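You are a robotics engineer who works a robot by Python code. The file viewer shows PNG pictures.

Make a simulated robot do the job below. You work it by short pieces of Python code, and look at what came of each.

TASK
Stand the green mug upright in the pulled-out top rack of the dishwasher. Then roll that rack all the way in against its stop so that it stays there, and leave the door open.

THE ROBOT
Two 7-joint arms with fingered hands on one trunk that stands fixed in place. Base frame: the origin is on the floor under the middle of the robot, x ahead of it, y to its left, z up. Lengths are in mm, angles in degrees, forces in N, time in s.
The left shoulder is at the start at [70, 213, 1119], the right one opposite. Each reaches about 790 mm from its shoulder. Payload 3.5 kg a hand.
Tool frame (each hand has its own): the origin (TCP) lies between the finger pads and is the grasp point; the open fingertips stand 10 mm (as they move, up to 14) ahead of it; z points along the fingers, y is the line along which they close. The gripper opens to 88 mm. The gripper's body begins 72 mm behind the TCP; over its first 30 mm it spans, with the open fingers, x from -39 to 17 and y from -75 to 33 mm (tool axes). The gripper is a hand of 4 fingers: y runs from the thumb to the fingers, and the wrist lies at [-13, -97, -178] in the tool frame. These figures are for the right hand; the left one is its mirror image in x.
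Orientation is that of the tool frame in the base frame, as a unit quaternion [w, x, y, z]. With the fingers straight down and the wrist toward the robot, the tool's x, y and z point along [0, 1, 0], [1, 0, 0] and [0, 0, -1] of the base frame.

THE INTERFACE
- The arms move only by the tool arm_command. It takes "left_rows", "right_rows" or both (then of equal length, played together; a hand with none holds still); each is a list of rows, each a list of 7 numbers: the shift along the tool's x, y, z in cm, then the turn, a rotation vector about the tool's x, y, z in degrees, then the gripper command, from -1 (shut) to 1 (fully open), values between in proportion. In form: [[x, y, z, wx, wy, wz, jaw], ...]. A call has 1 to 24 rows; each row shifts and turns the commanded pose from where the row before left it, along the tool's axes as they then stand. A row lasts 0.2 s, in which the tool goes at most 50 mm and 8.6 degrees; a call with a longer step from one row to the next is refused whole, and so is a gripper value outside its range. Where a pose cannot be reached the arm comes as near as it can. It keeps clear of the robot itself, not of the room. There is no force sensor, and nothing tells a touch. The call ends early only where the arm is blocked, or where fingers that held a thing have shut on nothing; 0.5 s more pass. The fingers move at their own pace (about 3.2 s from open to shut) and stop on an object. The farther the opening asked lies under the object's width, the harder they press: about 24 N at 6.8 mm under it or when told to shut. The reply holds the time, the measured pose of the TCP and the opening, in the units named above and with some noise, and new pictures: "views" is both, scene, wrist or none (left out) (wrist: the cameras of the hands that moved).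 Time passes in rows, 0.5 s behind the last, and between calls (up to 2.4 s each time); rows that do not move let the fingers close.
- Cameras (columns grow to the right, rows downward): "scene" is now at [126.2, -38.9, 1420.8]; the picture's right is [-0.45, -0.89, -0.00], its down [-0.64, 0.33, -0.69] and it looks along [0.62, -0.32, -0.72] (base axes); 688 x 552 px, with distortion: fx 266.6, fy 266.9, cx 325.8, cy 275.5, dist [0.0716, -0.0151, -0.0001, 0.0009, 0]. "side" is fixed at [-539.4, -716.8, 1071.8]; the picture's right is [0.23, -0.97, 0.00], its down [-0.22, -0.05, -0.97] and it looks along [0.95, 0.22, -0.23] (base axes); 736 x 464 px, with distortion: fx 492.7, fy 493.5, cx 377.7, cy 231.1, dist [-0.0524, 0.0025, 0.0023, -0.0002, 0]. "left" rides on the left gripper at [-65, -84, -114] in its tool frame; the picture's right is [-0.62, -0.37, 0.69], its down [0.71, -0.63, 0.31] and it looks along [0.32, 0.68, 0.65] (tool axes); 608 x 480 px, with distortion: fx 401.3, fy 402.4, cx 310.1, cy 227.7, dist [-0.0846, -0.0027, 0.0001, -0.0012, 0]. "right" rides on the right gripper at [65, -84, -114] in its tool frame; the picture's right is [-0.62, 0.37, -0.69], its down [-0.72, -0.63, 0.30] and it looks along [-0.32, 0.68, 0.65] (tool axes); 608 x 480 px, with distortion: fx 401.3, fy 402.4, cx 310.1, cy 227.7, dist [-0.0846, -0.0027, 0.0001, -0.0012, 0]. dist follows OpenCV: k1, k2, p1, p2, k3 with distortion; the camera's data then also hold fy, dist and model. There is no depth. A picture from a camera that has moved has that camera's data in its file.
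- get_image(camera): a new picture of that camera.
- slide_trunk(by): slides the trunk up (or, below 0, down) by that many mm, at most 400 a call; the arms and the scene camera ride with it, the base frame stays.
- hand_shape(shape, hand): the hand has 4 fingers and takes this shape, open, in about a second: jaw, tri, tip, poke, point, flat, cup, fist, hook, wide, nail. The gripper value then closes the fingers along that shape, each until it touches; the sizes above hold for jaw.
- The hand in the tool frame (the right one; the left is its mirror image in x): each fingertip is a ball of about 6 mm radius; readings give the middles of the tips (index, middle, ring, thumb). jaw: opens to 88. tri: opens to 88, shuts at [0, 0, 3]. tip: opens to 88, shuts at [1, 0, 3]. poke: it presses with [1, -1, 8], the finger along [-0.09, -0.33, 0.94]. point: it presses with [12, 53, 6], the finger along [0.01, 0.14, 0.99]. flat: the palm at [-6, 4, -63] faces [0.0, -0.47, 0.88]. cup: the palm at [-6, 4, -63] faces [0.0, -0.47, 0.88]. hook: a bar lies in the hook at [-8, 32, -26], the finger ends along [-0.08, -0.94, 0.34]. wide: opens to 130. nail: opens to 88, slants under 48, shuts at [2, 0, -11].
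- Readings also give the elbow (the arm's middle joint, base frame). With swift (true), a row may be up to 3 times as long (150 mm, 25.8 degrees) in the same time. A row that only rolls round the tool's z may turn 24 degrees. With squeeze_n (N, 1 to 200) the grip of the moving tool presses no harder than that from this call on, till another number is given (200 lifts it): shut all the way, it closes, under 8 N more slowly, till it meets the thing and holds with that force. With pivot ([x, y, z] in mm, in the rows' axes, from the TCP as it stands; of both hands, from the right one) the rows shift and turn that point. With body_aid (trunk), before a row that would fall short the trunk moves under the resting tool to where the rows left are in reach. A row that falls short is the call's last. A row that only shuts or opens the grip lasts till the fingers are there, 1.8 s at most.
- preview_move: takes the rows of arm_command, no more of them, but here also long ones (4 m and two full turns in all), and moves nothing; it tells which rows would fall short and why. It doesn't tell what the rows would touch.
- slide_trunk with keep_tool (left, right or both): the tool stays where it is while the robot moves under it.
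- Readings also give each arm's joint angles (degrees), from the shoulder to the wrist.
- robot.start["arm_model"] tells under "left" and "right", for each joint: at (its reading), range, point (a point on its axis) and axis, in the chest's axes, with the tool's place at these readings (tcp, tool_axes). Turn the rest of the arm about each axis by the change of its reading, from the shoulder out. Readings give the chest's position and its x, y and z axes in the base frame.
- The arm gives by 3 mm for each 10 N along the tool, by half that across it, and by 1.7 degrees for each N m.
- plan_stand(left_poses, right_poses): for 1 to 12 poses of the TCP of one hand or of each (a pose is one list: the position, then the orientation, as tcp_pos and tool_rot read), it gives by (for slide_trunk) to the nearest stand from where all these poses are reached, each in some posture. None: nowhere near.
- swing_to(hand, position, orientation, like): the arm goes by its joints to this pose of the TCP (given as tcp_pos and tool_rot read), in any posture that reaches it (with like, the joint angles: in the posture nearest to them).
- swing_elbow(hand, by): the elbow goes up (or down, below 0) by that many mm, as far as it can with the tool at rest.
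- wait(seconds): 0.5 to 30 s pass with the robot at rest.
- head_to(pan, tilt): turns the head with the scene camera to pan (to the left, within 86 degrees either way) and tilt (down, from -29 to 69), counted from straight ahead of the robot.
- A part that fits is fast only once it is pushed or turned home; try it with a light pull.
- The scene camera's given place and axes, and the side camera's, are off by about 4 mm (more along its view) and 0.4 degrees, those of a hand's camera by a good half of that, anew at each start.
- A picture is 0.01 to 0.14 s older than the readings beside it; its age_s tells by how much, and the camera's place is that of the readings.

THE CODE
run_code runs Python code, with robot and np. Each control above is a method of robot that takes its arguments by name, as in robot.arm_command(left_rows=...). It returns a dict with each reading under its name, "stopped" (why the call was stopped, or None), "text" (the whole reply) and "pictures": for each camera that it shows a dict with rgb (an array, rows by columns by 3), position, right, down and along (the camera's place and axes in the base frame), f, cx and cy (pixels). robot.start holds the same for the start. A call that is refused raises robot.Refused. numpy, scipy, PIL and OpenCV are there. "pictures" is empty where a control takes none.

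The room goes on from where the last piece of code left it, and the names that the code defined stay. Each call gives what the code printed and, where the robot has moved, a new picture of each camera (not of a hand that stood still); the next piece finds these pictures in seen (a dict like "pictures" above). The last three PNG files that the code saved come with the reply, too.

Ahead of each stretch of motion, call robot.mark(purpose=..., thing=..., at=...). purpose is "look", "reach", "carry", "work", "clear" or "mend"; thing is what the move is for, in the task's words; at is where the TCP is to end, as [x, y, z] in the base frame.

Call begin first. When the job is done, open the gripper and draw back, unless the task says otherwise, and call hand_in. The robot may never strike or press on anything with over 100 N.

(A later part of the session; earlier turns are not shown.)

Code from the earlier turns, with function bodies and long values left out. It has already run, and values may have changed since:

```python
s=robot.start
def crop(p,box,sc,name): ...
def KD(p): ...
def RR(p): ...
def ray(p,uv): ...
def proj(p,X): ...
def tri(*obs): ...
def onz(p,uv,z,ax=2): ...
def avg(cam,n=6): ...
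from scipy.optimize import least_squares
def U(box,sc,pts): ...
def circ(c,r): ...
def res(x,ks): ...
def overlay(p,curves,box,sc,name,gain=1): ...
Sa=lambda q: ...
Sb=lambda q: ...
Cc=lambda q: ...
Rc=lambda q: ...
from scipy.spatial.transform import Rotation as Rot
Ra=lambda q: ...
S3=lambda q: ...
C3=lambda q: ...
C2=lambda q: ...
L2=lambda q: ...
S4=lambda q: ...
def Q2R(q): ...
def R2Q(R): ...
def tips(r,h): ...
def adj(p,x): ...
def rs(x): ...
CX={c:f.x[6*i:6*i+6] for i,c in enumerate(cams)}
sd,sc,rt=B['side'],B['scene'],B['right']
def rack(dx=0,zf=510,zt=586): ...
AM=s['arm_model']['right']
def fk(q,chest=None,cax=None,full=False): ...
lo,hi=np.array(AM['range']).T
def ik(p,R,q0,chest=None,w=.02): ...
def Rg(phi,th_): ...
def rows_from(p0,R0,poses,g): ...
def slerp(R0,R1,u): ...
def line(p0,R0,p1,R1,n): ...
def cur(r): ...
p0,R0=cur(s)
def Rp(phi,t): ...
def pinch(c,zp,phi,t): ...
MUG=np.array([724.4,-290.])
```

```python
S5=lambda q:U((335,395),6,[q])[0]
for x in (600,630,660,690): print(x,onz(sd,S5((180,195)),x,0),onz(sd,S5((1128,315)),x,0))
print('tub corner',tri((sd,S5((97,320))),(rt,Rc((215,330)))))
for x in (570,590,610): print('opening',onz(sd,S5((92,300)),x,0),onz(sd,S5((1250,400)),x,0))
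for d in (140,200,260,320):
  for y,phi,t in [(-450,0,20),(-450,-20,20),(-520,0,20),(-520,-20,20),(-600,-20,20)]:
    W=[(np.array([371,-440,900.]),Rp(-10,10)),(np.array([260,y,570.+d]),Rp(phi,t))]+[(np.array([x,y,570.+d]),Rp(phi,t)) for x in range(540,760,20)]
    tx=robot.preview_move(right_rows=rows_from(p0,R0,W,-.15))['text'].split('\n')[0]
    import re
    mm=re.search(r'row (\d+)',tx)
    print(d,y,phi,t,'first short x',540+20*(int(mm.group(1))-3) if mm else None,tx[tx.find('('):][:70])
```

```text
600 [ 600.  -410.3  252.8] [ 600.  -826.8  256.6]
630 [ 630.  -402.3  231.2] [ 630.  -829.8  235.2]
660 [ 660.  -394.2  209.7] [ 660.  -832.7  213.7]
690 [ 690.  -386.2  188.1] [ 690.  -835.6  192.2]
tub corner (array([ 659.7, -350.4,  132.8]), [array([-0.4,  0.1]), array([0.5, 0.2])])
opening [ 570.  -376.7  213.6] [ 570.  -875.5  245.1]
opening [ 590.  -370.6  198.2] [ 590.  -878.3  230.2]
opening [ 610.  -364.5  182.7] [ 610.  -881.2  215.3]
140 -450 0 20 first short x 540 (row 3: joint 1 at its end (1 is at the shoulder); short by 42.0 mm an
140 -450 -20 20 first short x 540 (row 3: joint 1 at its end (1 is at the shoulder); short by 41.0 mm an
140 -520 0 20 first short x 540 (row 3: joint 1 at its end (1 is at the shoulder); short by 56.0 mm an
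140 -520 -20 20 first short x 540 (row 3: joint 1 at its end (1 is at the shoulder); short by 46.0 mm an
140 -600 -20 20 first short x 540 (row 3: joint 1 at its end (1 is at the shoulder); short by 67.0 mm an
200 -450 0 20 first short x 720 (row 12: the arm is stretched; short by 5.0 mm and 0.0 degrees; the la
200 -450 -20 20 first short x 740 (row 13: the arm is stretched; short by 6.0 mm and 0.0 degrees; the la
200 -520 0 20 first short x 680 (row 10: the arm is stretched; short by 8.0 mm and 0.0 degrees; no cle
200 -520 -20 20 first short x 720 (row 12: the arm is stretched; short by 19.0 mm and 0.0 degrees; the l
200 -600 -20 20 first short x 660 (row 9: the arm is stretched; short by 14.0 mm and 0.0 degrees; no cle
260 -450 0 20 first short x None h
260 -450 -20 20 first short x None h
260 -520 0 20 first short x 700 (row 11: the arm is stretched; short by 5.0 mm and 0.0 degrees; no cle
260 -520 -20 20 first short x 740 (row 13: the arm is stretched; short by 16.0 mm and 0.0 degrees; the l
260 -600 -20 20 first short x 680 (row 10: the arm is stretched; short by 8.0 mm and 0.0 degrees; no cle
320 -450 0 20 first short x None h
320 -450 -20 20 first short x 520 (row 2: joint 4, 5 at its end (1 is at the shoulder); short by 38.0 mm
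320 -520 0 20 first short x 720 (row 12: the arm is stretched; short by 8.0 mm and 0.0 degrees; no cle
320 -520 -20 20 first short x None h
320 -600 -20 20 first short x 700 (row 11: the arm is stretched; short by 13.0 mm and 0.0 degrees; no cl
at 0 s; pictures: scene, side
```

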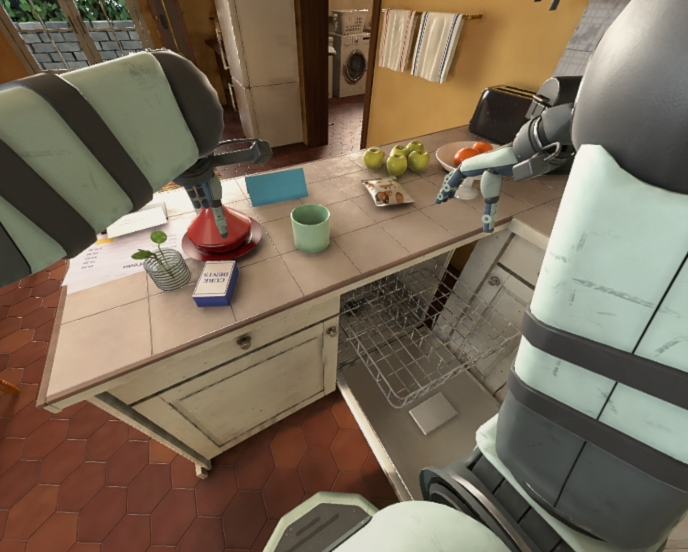

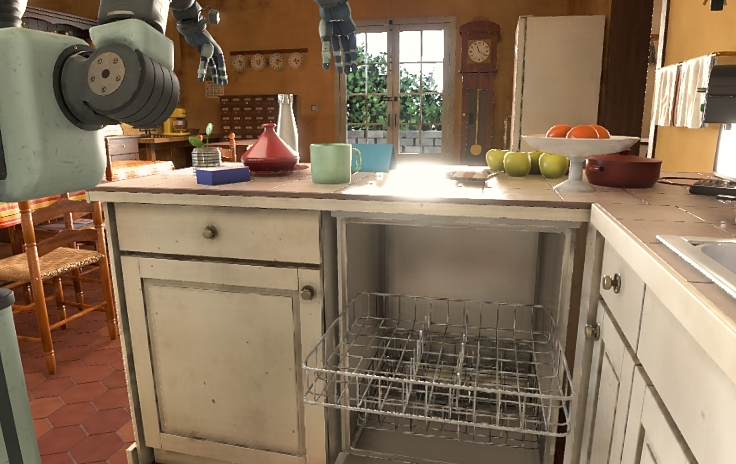

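```python
def bez(C,u):
    C=[np.array(c,float) for c in C]
    while len(C)>1: C=[a+(b-a)*u for a,b in zip(C[:-1],C[1:])]
    return C[0]
def path(C,Ra_,Rb_,n):
    uu=np.linspace(0,1,400);pts=np.array([bez(C,u) for u in uu]);L=np.r_[0,np.cumsum(np.linalg.norm(np.diff(pts,axis=0),axis=1))]
    t=np.arange(1,n+1)/n;e=.25*t+.75*(3*t**2-2*t**3)
    return [(bez(C,np.interp(v*L[-1],L,uu)),slerp(Ra_,Rb_,v)) for v in e]
def show(r):
    print('stopped',r['stopped'])
    for k in ('t','right_tcp_pos','right_tool_rot','right_grip_width','right_fingertips','right_joint angles','right_elbow','left_tcp_pos','chest position'): print(k,r.get(k))
    p,R=cur(r);print('err',(p-CMD[0]).round(1),np.degrees(Rot.from_matrix(R@CMD[1].T).as_rotvec()).round(2))
G,RG=pinch(MUG,967,-10,10)
PRE=G+[0,0,65]
pr=path([p0,[660,-280,1140],PRE],R0,RG,12)
pl0,Rl0=np.array(s['left_tcp_pos']),Q2R(s['left_tool_rot'])
pl=path([pl0,[400,150,1165]],Rl0,Rl0,9);pl+= [pl[-1]]*3
rr=rows_from(p0,R0,pr,list(np.linspace(.85,-.2,10))+[-.2,-.2]);lr=rows_from(pl0,Rl0,pl,1)
print(max(np.linalg.norm(x[:3]) for x in rr+lr))
pv=robot.preview_move(right_rows=rr,left_rows=lr);print(pv['text'])
if 'every row is in reach' in pv['text']:
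    robot.mark(purpose='reach',thing='green mug',at=[float(v) for v in G])
    r=robot.arm_command(right_rows=rr,left_rows=lr);CMD=pr[-1];show(r)
```

```text
4.278843593050173
every row is in reach
left fingertips at the last pose, as now bent (base frame): [[447.0, 146.0, 1164.0], [448.0, 160.0, 1163.0], [448.0, 174.0, 1166.0], [348.0, 151.0, 1165.0]]
right fingertips at the last pose, as now bent (base frame): [[722.0, -276.0, 1041.0], [721.0, -290.0, 1040.0], [718.0, -303.0, 1043.0], [625.0, -264.0, 1025.0]]
stopped None
t 3.5
right_tcp_pos [674.3, -272.4, 1033.6]
right_tool_rot [0.068, 0.762, 0.642, 0.055]
right_grip_width 35.1
right_fingertips [[5.8, 22.3, 3.4], [-9.4, 22.9, 2.6], [-22.8, 23.7, 0.0], [0.3, -24.1, 3.7]]
right_joint angles [134.0, -13.1, -32.1, 80.4, -24.6, -7.8, 23.9]
right_elbow [295.4, -160.5, 1302.7]
left_tcp_pos [398.5, 151.0, 1165.7]
chest position [3.7, -0.1, 1118.7]
err [-1.4  0.9 -1.4] [-0.2   0.    0.21]
at 4 s; pictures: scene, right, left, side
```

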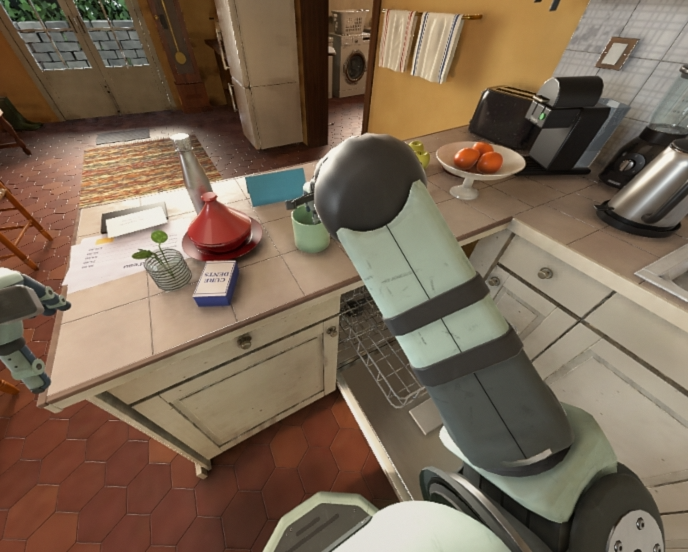

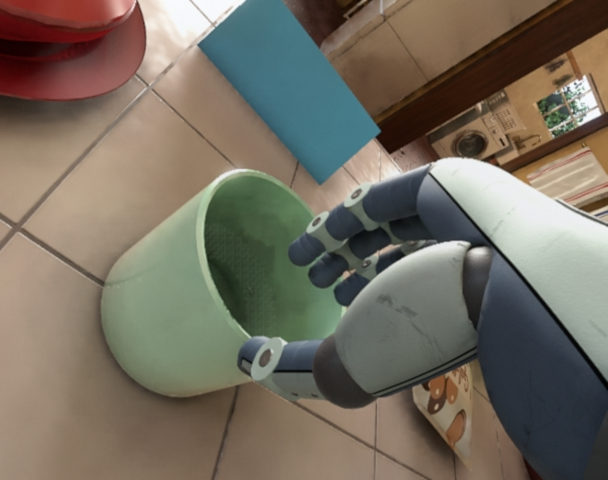

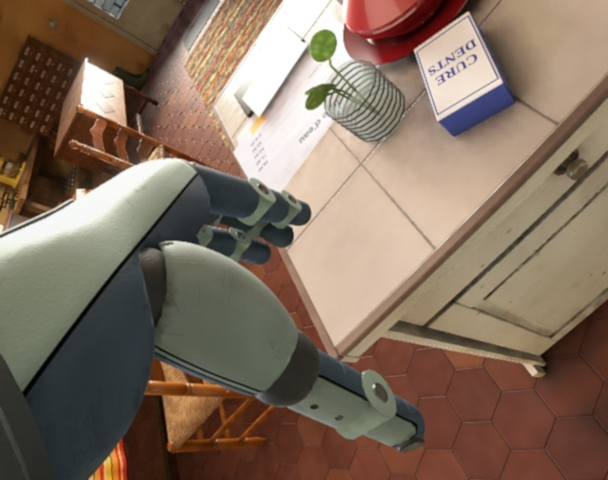

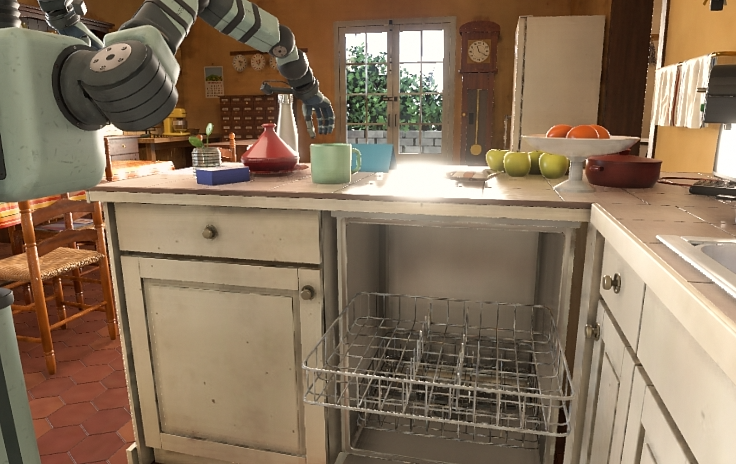

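```python
def cam(c,n=1): return adj(avg(c,n),CX[c])
w=cam('right',2)
cv=[circ([724.4,-290,1004],54.5),circ([724.4,-290,908],53)]
overlay(w,cv,(90,140,450,420),3.5,'a.png',1.2)
p1,R1=cur(r)
def toolpt(w,uv,x,p1,R1):
    o,d=ray(w,uv);o=R1.T@(o-p1);d=R1.T@d;return (o+d*(x-o[0])/d[0]).round(1)
print(toolpt(w,(317,221),11.8,p1,R1),toolpt(w,(356,193.5),13.2,p1,R1),toolpt(w,(265.5,358),7.7,p1,R1))
```

```text
[ 11.8  30.2 -12. ] [ 13.2  35.4 -31.5] [  7.7 -32.2 -18.8]
at 4 s; pictures: a.png
```

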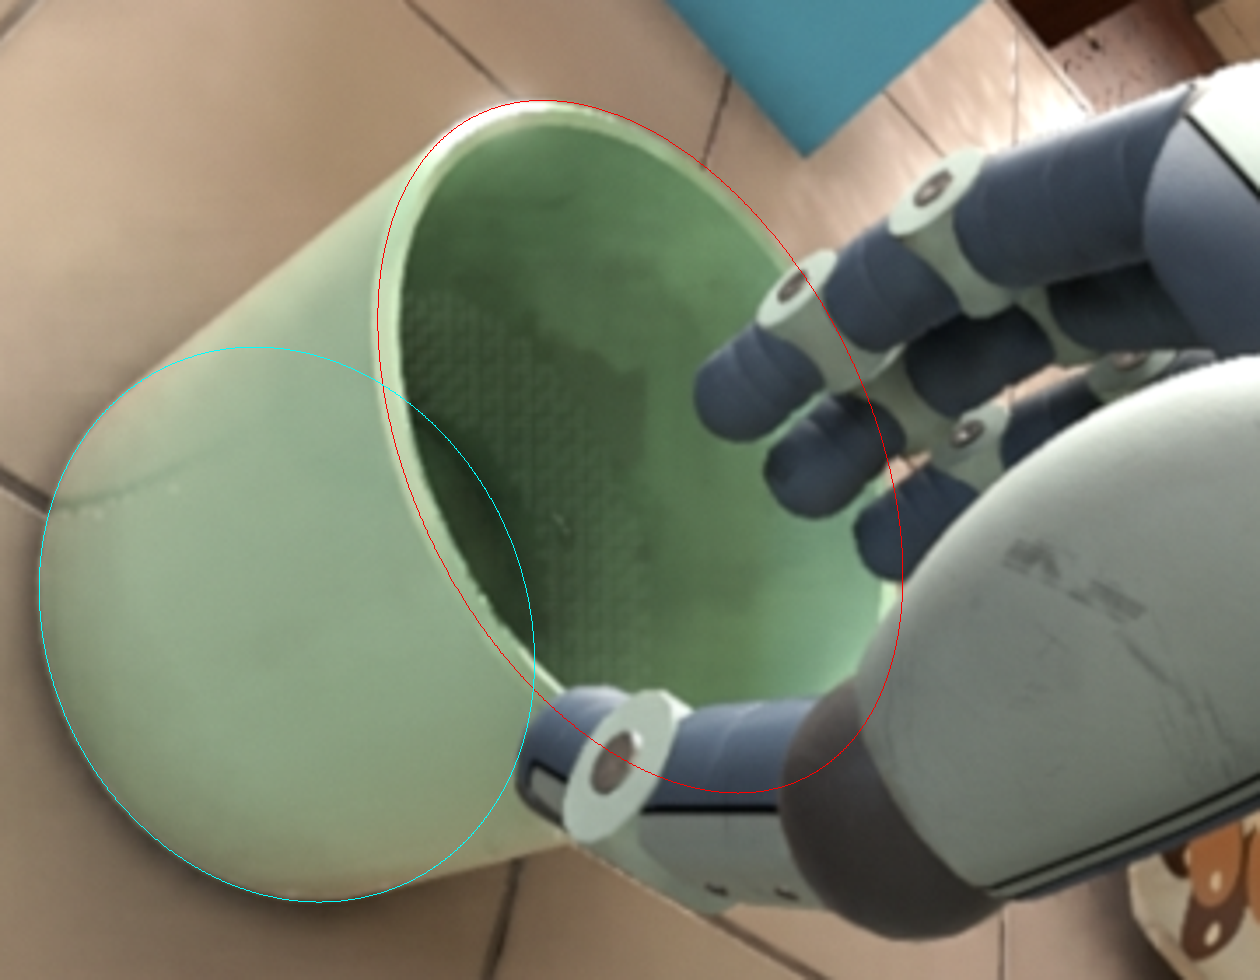

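```python
def go(poses,g,check=True,**kw):
    global CMD,r
    rr=rows_from(CMD[0],CMD[1],poses,g)
    if check:
        t=robot.preview_move(right_rows=rr)['text']
        if 'every row is in reach' not in t: print('NOT MOVED',t);return None
    r=robot.arm_command(right_rows=rr,**kw);CMD=poses[-1];show(r);return r
G,RG=pinch(MUG,957,-10,15);G=G+[.8,-.5,.5]
robot.mark(purpose='reach',thing='green mug',at=[float(v) for v in G])
ps=path([CMD[0],G],CMD[1],RG,6)
go(ps+[ps[-1]]*3,[-.2]*7+[-1,-1])
```

```text
stopped None
t 7.4
right_tcp_pos [675.4, -274.8, 959.0]
right_tool_rot [0.1, 0.758, 0.639, 0.082]
right_grip_width 0.2
right_fingertips [[5.0, 5.5, 3.0], [-6.9, 6.0, 2.9], [-21.8, 8.8, -1.3], [0.9, -5.0, 1.8]]
right_joint angles [128.2, -12.5, -26.6, 87.4, -15.8, 8.8, 21.0]
right_elbow [315.4, -162.0, 1276.3]
left_tcp_pos [398.6, 150.3, 1166.4]
chest position [3.9, -0.2, 1118.6]
err [-0.9 -1.1 -1.5] [-0.17  0.17  0.24]
at 7 s; pictures: scene, right, side
```

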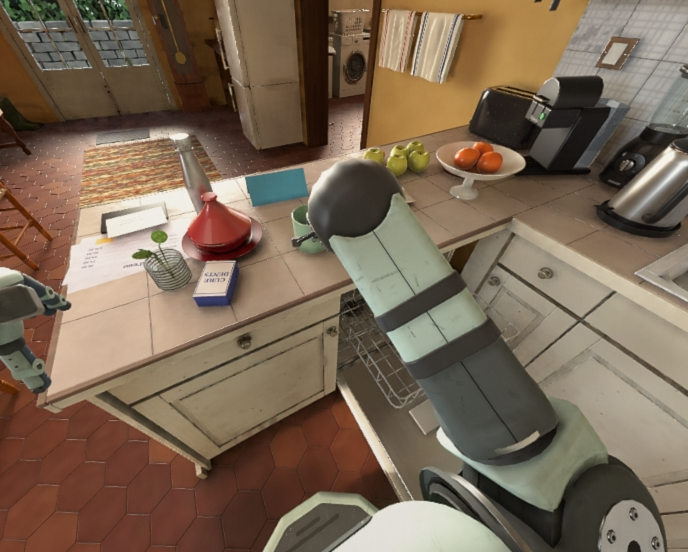

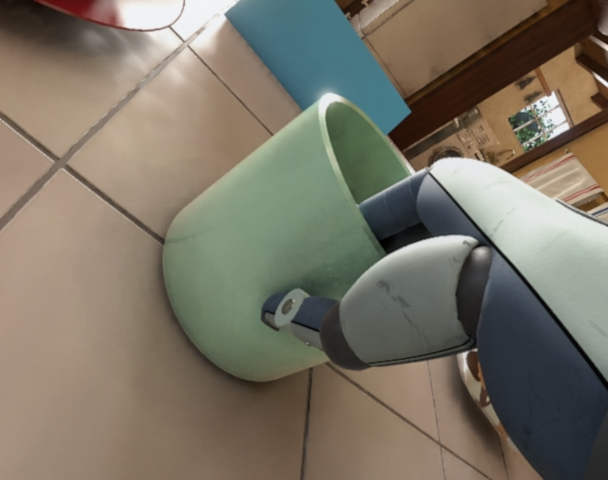

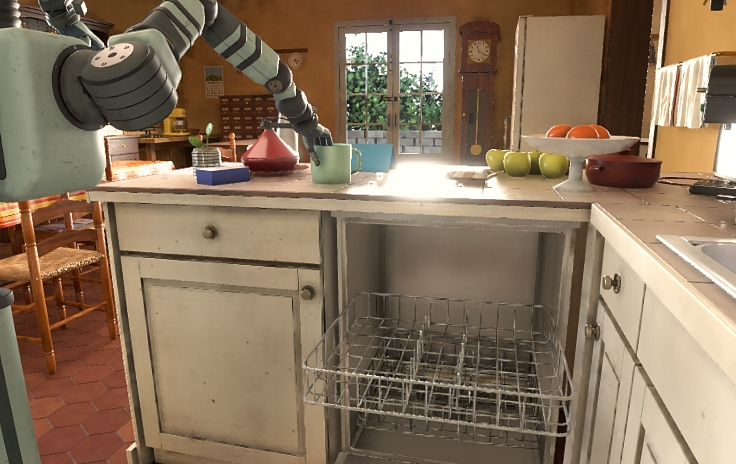

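```python
wg=adj(seen['right'],CX['right']);rg=r
D,RD=pinch([420,-457],957-392,-15,15)
robot.mark(purpose='carry',thing='green mug',at=[float(v) for v in D])
go(path([CMD[0],CMD[0]+[0,0,30],CMD[0]+[-12,-6,45]],CMD[1],CMD[1],5),-1)
w=cam('right',2);p1,R1=cur(r);pg,Rg_=cur(rg)
cv=[circ([724.4,-290,1004],54.5),circ([724.4,-290,908],53)]
overlay(wg,cv,(140,70,460,400),3,'a.png',1.2)
overlay(w,[(c-pg)@Rg_@R1.T+p1 for c in cv],(140,70,460,400),3,'b.png',1.2)
```

```text
stopped None
t 8.7
right_tcp_pos [662.4, -279.9, 1004.3]
right_tool_rot [0.098, 0.758, 0.639, 0.081]
right_grip_width 0.0
right_fingertips [[5.0, 5.5, 3.0], [-8.8, 5.2, 3.1], [-21.8, 8.8, -1.3], [1.4, -5.5, 2.1]]
right_joint angles [136.0, -10.5, -24.7, 90.5, -16.2, 4.3, 17.1]
right_elbow [292.7, -172.5, 1309.7]
left_tcp_pos [398.7, 150.0, 1166.4]
chest position [4.1, -0.5, 1119.0]
err [-1.9 -0.2 -1.2] [-0.07  0.4   0.24]
at 9 s; pictures: scene, right, side, a.png, b.png
```

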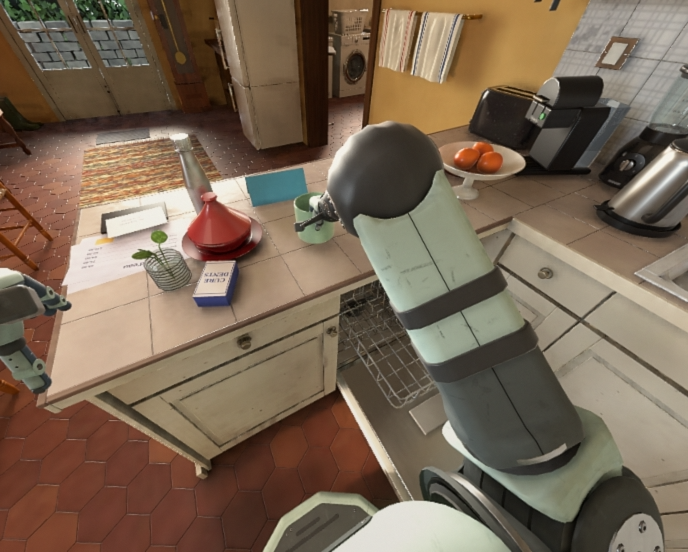

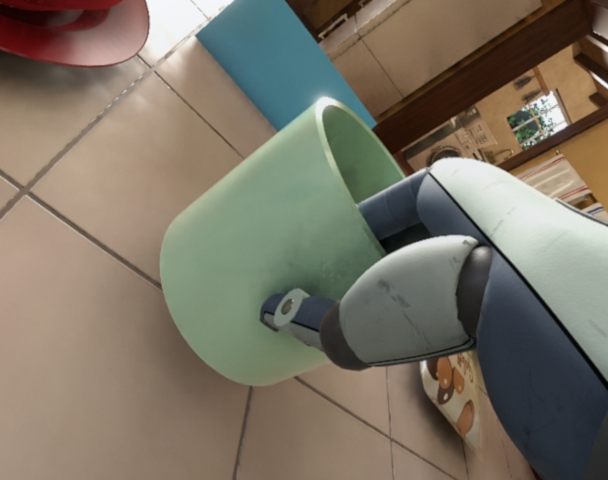

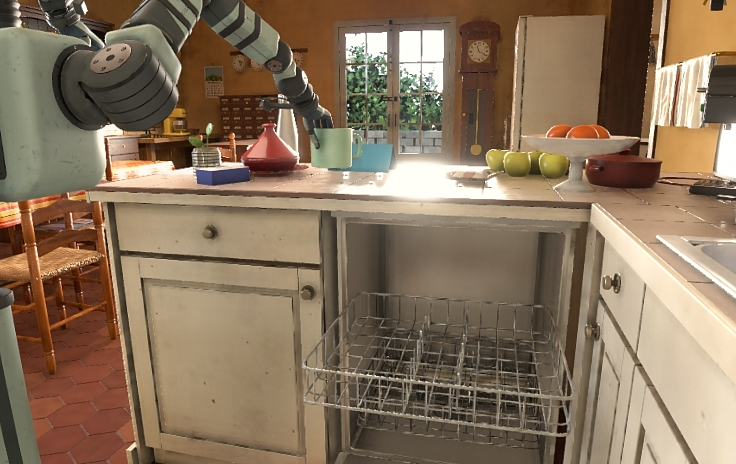

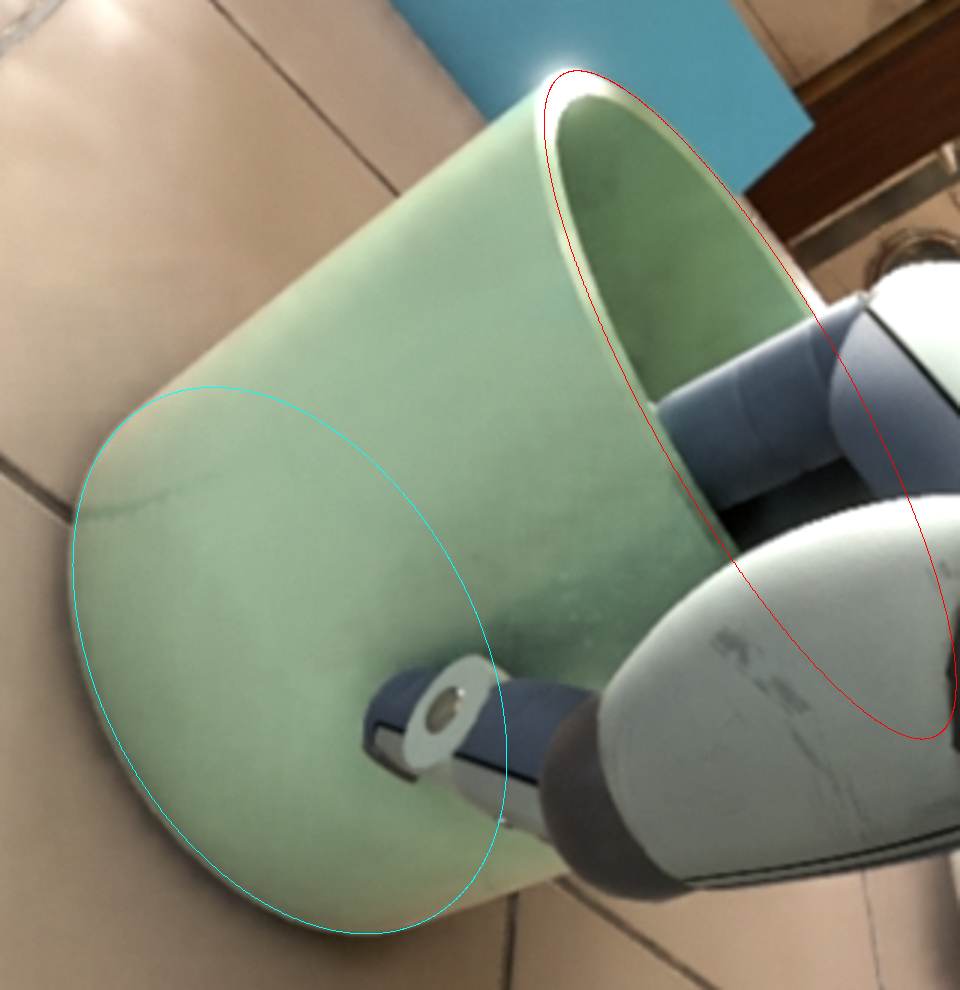

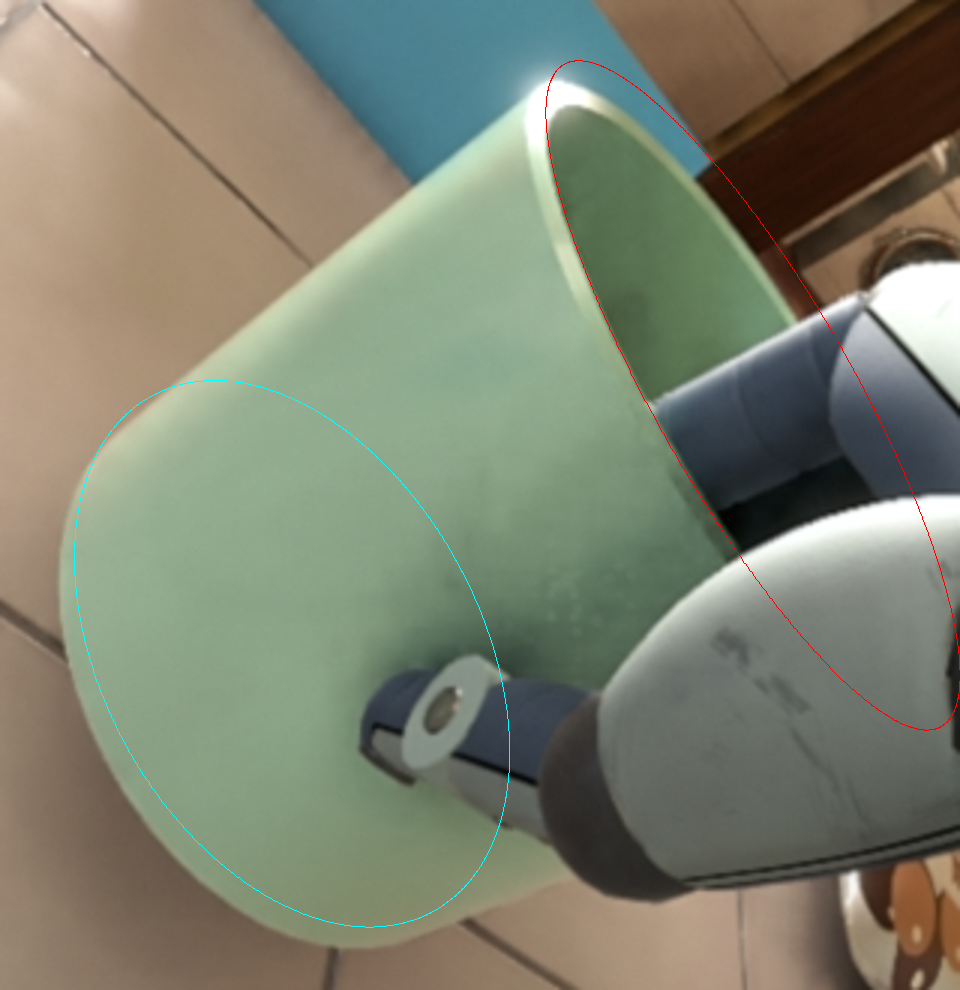

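```python
D,RD=pinch([420,-457],957-392,-15,17)
top=np.r_[D[:2],1000.]
go(path([CMD[0],[480,-375,1030],top],CMD[1],RD,13),-1)
for d in (280,320,350):
    o=np.array([0,0,d]);RP=Rp(-3,20)
    W=[(D+o,RD),(D+o+[0,0,75],RD),(np.array([240,-520,640])+o,RP),(np.array([240,-536,562])+o,RP),(np.array([660,-536,562])+o,RP),(np.array([690,-536,562])+o,RP)]
    print(d,robot.preview_move(right_rows=rows_from(*CMD,W,-1))['text'].split('\n')[0])
    q=np.array(r['right_joint angles']);a,b=CMD
    for w_ in W:
        for pp,RR_ in line(a,b,*w_,8): q,e=ik(pp,RR_,q)
        a,b=w_;print('  ',(w_[0]-o).round(),q.round(),round(e,1),(fk(q,full=True)[2][3]-o).round())
```

```text
stopped None
t 12.2
right_tcp_pos [370.0, -435.6, 999.8]
right_tool_rot [0.118, 0.782, 0.605, 0.088]
right_grip_width 0.0
right_fingertips [[5.7, 6.2, 4.7], [-8.8, 5.2, 3.1], [-21.5, 9.7, 0.1], [0.8, -6.7, 2.5]]
right_joint angles [153.7, 8.2, -71.4, 140.4, -61.8, 18.1, -45.1]
right_elbow [205.6, -280.7, 1374.2]
left_tcp_pos [398.4, 149.0, 1167.3]
chest position [3.1, -0.4, 1119.0]
err [-2.6  0.4 -0.2] [-0.27  0.14  0.41]
280 every row is in reach
   [ 373. -436.  568.] [133.  40. -49. 132. -65.  40. -69.] 0.0 [ 239. -418.  971.]
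   [ 373. -436.  643.] [145.  24. -62. 139. -64.  31. -57.] 0.0 [ 233. -355. 1042.]
   [ 240 -520  640] [162.  48. -98. 122. -82.  -4. -80.] 0.0 [ 121. -453. 1005.]
   [ 240 -536  562] [162.  63. -93. 112. -77.   0. -84.] 0.0 [ 102. -490.  940.]
   [ 660 -536  562] [ 97.  46.  11.  44. -22.  -8. -36.] 0.0 [ 283. -420.  837.]
   [ 690 -536  562] [ 81.  40.  27.  17. -19. -22. -34.] 0.0 [ 298. -393.  775.]
320 every row is in reach
   [ 373. -436.  568.] [140.  31. -56. 136. -65.  36. -63.] 0.0 [ 238. -387.  971.]
   [ 373. -436.  643.] [149.  15. -67. 140. -62.  25. -50.] 0.0 [ 222. -316. 1032.]
   [ 240 -520  640] [ 166.   41. -102.  124.  -80.   -9.  -76.] 0.0 [ 113. -427.  999.]
   [ 240 -536  562] [167.  56. -97. 116. -76.  -3. -81.] 0.0 [ 100. -473.  937.]
   [ 660 -536  562] [107.  43.  -0.  49. -25.  -8. -30.] 0.0 [ 284. -416.  833.]
   [ 690 -536  562] [ 95.  41.   8.  29. -24. -16. -25.] 0.0 [ 299. -403.  788.]
350 every row is in reach
   [ 373. -436.  568.] [144.  25. -61. 138. -64.  32. -58.] 0.0 [ 234. -360.  968.]
   [ 373. -436.  643.] [153.   9. -70. 140. -62.  20. -45.] 0.0 [ 212. -286. 1018.]
   [ 240 -520  640] [ 168.   35. -103.  124.  -80.  -12.  -71.] 0.0 [ 111. -407.  989.]
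   [ 240 -536  562] [168.  50. -99. 118. -76.  -6. -79.] 0.0 [ 101. -458.  932.]
   [ 660 -536  562] [112.  40. -10.  51. -28.  -7. -24.] 0.0 [ 286. -408.  827.]
   [ 690 -536  562] [101.  39.  -1.  33. -27. -15. -19.] 0.0 [ 300. -401.  784.]
at 12 s; pictures: scene, right, side
```

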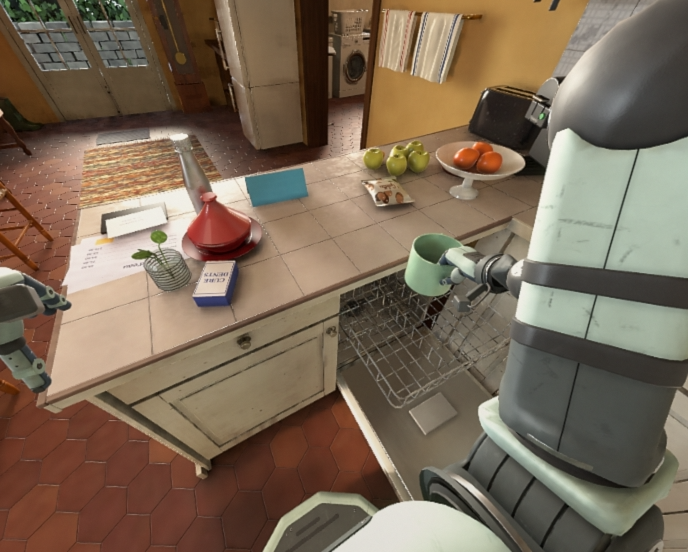

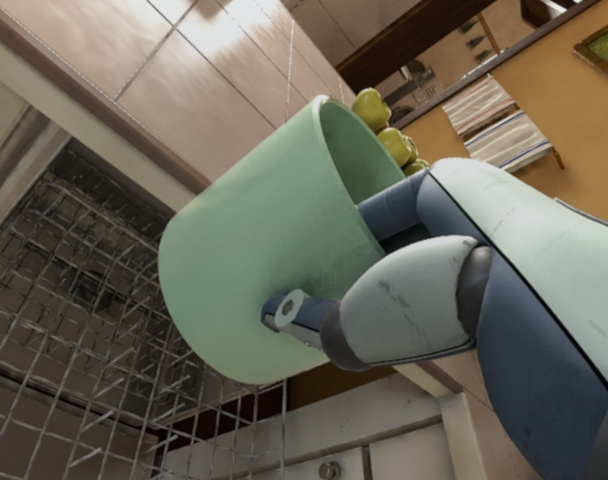

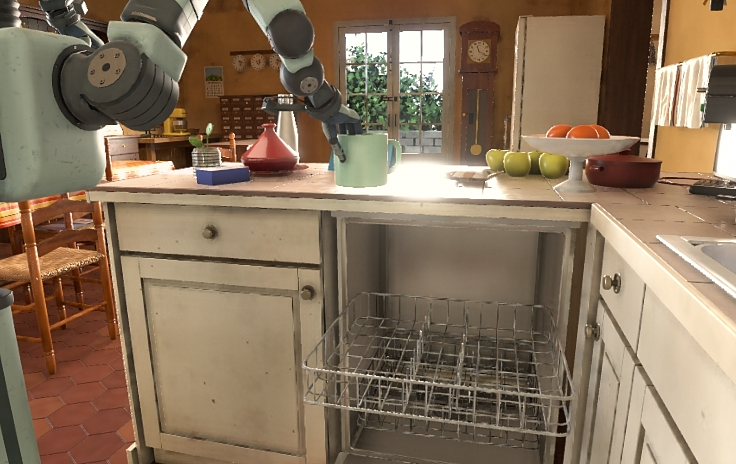

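```python
z0=r['chest position'][2]
r=robot.slide_trunk(by=-300)
CMD=(CMD[0]+[0,0,-300],CMD[1]);show(r)
w=cam('right',2);sc2=cam('scene',2);sd2=cam('side',2);p1,R1=cur(r)
cv=[circ([724.4,-290,1004],54.5),circ([724.4,-290,908],53)]
cv=[(c-pg)@Rg_@R1.T+p1 for c in cv]
overlay(w,cv+rack()+[circ([420,-457,512],54)],(0,60,460,480),2.6,'a.png',1.5)
overlay(sd2,cv,(320,250,430,360),9,'b.png',1.3)
```

```text
stopped None
t 16.1
right_tcp_pos [369.7, -437.1, 700.3]
right_tool_rot [0.118, 0.782, 0.605, 0.088]
right_grip_width 0.0
right_fingertips [[5.2, 5.9, 3.5], [-9.8, 5.4, 3.0], [-22.2, 8.4, -0.5], [0.8, -6.7, 2.5]]
right_joint angles [153.6, 7.7, -71.6, 140.3, -61.9, 17.8, -44.6]
right_elbow [205.3, -280.1, 1074.9]
left_tcp_pos [398.0, 149.8, 866.1]
chest position [1.6, -0.6, 818.8]
err [-2.9 -1.1  0.3] [-0.27  0.14  0.41]
at 16 s; pictures: scene, right, left, side, a.png, b.png
```

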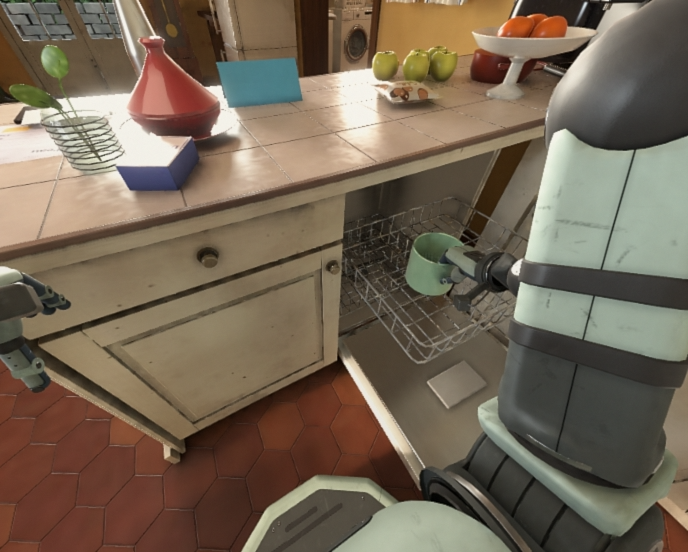

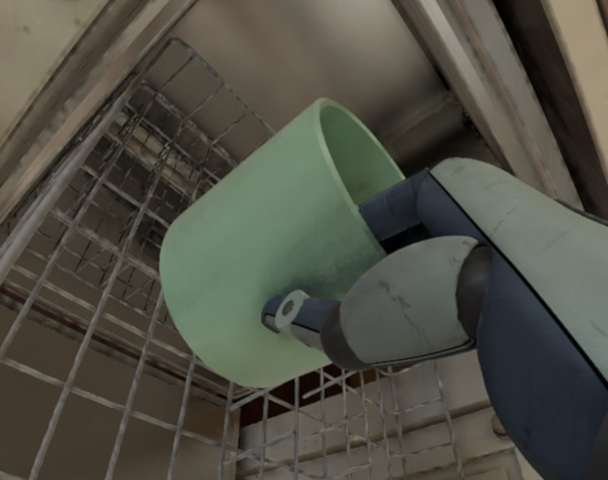

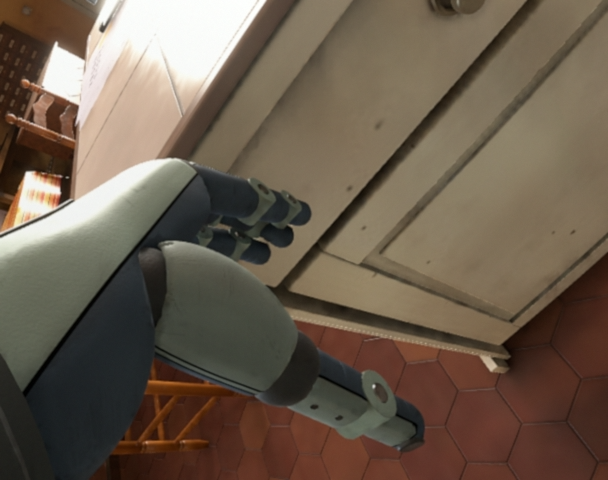

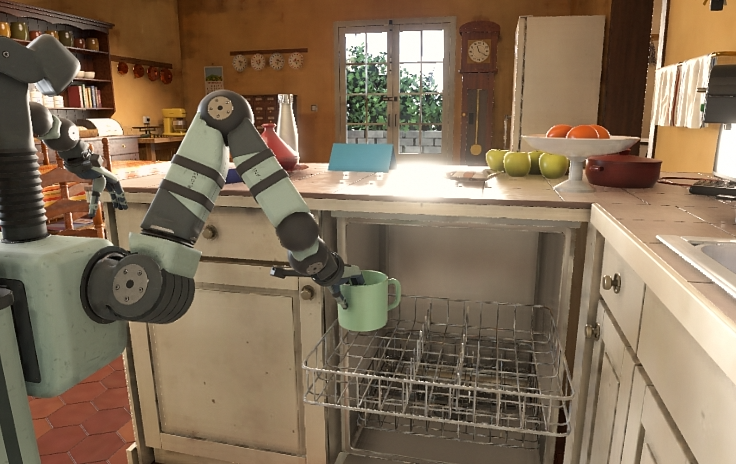

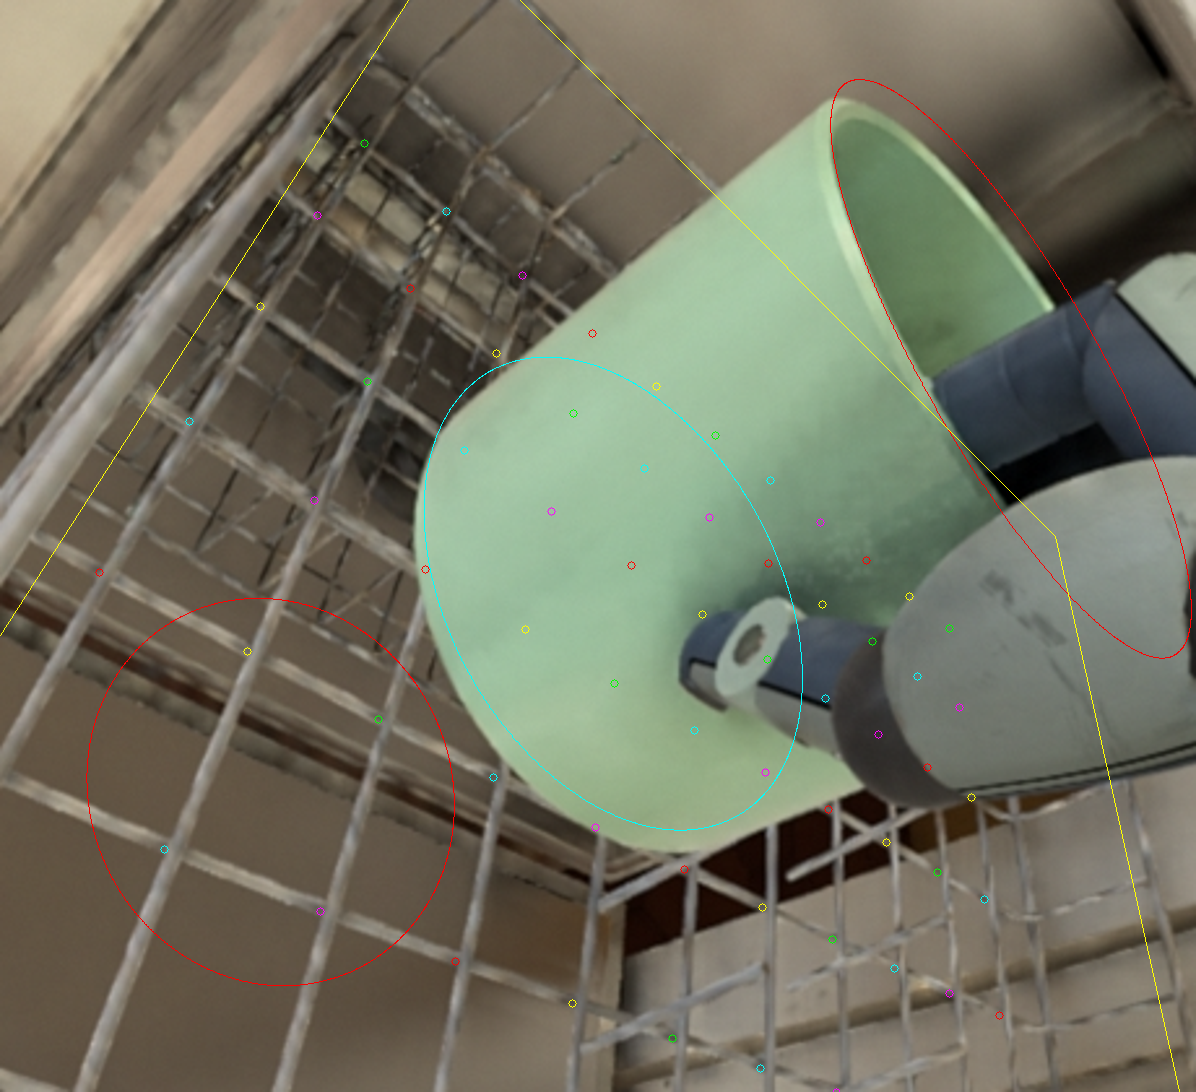

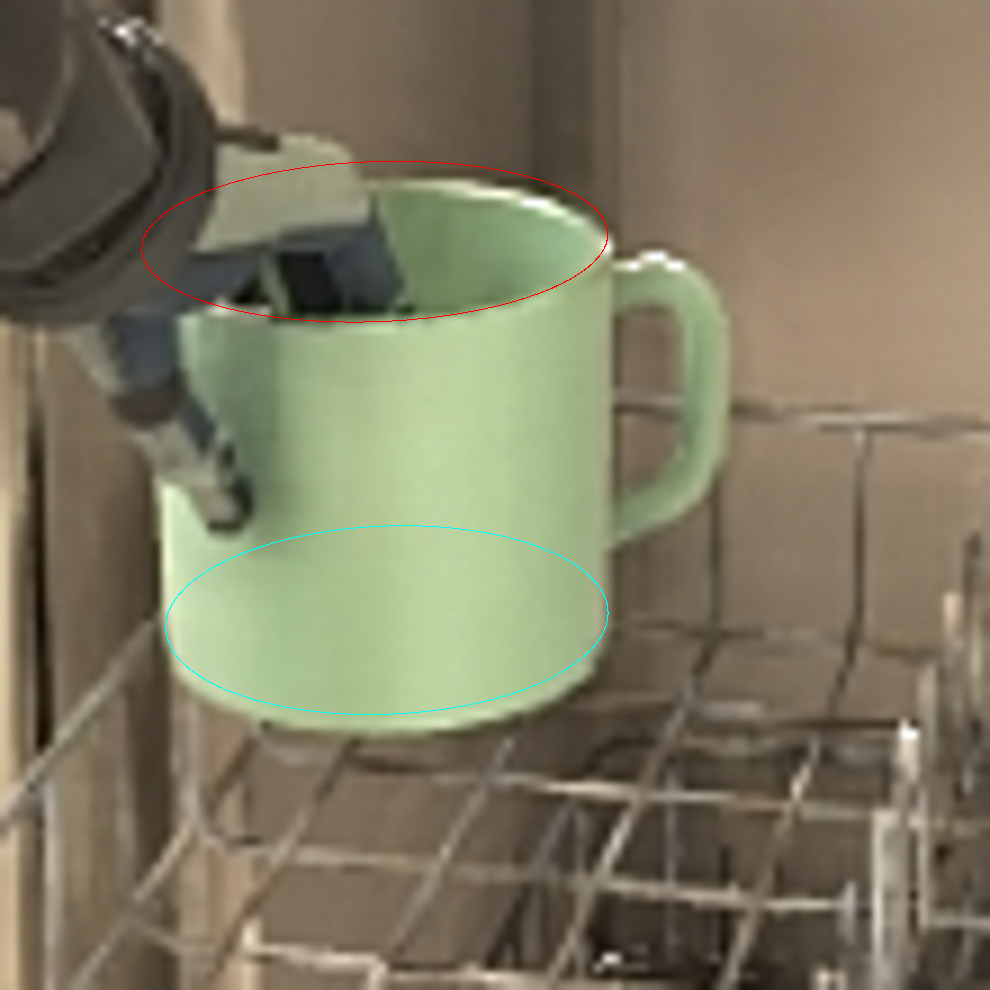

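```python
from scipy.spatial import ConvexHull
def mugc(x):
    R=Rot.from_rotvec(np.radians([x[3],x[4],0])).as_matrix()
    return [c@R.T+x[:3] for c in (circ([0,0,99.5],54.5)[::4],circ([0,0,4],53)[::4])]
def sil_res(x,obs):
    o=[]
    for p,pts,wt in obs:
        uv=proj(p,np.vstack(mugc(x)));H=ConvexHull(uv).equations
        o+=[wt*np.max(H[:,:2]@q+H[:,2]) for q in pts]
    return np.array(o)
obs=[(w,U((0,60),2.6,[(840,98),(900,125),(980,205),(1050,300),(760,160),(620,272),(480,392),(428,455),(414,510),(440,640),(500,750),(590,826),(680,853),(770,826),(850,792)]),.4),
     (sd2,U((320,250),9,[(420,178),(530,195),(611,250),(611,420),(608,600),(570,690),(480,724),(380,731),(260,720),(185,680),(163,600),(160,500)]),1)]
f=least_squares(sil_res,[418,-457,645,0.1,0.1],args=(obs,));print(f.x.round(1),f.fun.round(1));mf=f.x
W1=lambda q:U((0,60),2.6,[q])[0]
for a,b,c in [((173,852),(103,735),(437,824)),((328,913),(195,803),(590,842)),((463,965),(287,872),(752,860)),((383,718),(300,680),(645,735)),((498,778),(383,745),(800,752)),((317,500),(318,503),(543,622))]:
    print(tri((w,W1(a)),(rt,Rc(b)),(sd,Sa(c))))
overlay(sc2,mugc(mf),(390,215,490,315),9,'a.png',1.3)
```

```text
[ 416.  -458.3  644.2   -1.    -1.1] [ 0.5  0.2  0.   0.1  0.2  0.5 -0.1  0.1  0.3 -0.7 -0.3 -0.3  0.4  0.5
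  0.1  0.2 -0.1  0.2  0.2 -0.2  0.7  0.8  0.3  0.5  0.   0.1 -0.3]
(array([ 389.8, -433.5,  510.2]), [array([-1.9, -0.5]), array([0.3, 0.5]), array([ 0.2, -0.2])])
(array([ 389.6, -477.7,  511.2]), [array([-2.1, -0.6]), array([-0.3,  0.5]), array([ 0.7, -0.4])])
(array([ 389. , -523.1,  512.1]), [array([-1. , -0.4]), array([-1. ,  0.2]), array([ 0.9, -0.4])])
(array([ 450.9, -477.9,  509.9]), [array([-1.3, -0.4]), array([-0.2,  0.3]), array([ 0.5, -0.3])])
(array([ 450.4, -523. ,  510.3]), [array([-1. , -0.8]), array([-0.4,  0.5]), array([ 0.5, -0.2])])
(array([ 510.9, -432.7,  509.6]), [array([-1. , -0.6]), array([-0.7,  0.1]), array([ 0.8, -0.3])])
at 16 s; pictures: a.png
```

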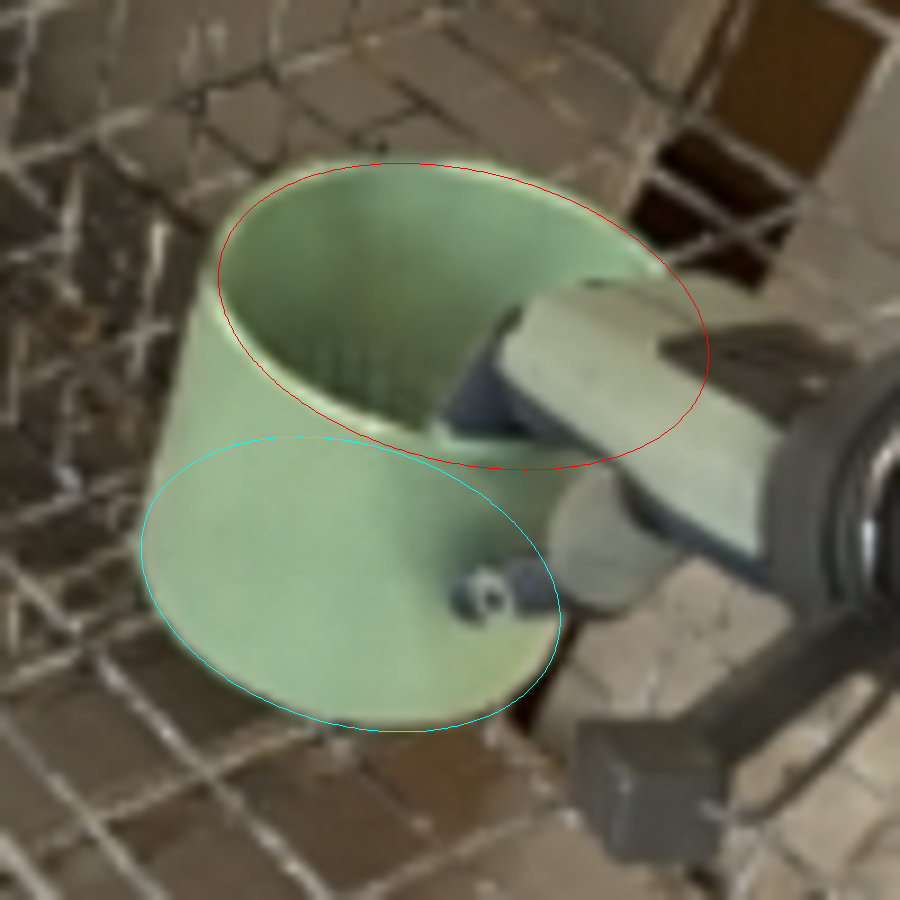

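```python
dR=Rot.from_rotvec(np.radians([.5,.8,0])).as_matrix()
tgt=np.array([420,-455.5,511.5])+dR@(CMD[0]-mf[:3]);RT=dR@CMD[1]
robot.mark(purpose='carry',thing='green mug',at=[float(v) for v in tgt])
ps=[(CMD[0]+(tgt-CMD[0])*u,slerp(CMD[1],RT,u)) for u in (.08,.25,.47,.68,.83,.92,.965,.987,1)]
go(ps,-1)
w=cam('right',2);sd2=cam('side',2)
overlay(w,mugc(np.array([420,-455.5,513,0,0])),(60,60,460,480),2.6,'a.png',1.5)
overlay(sd2,mugc(np.array([420,-455.5,513,0,0])),(320,305,430,415),9,'b.png',1.3)
```

```text
stopped None
t 18.1
right_tcp_pos [374.9, -433.5, 572.0]
right_tool_rot [0.114, 0.786, 0.601, 0.086]
right_grip_width 0.0
right_fingertips [[5.2, 5.9, 3.5], [-9.8, 5.4, 3.0], [-22.2, 8.4, -0.5], [0.8, -6.7, 2.5]]
right_joint angles [137.3, 33.7, -52.9, 135.0, -63.4, 38.4, -63.2]
right_elbow [239.8, -395.0, 974.7]
left_tcp_pos [397.7, 150.3, 865.8]
chest position [1.1, -0.2, 819.1]
err [-2.5  0.2  3.9] [-0.45 -0.22 -0.21]
at 18 s; pictures: scene, right, side, a.png, b.png
```

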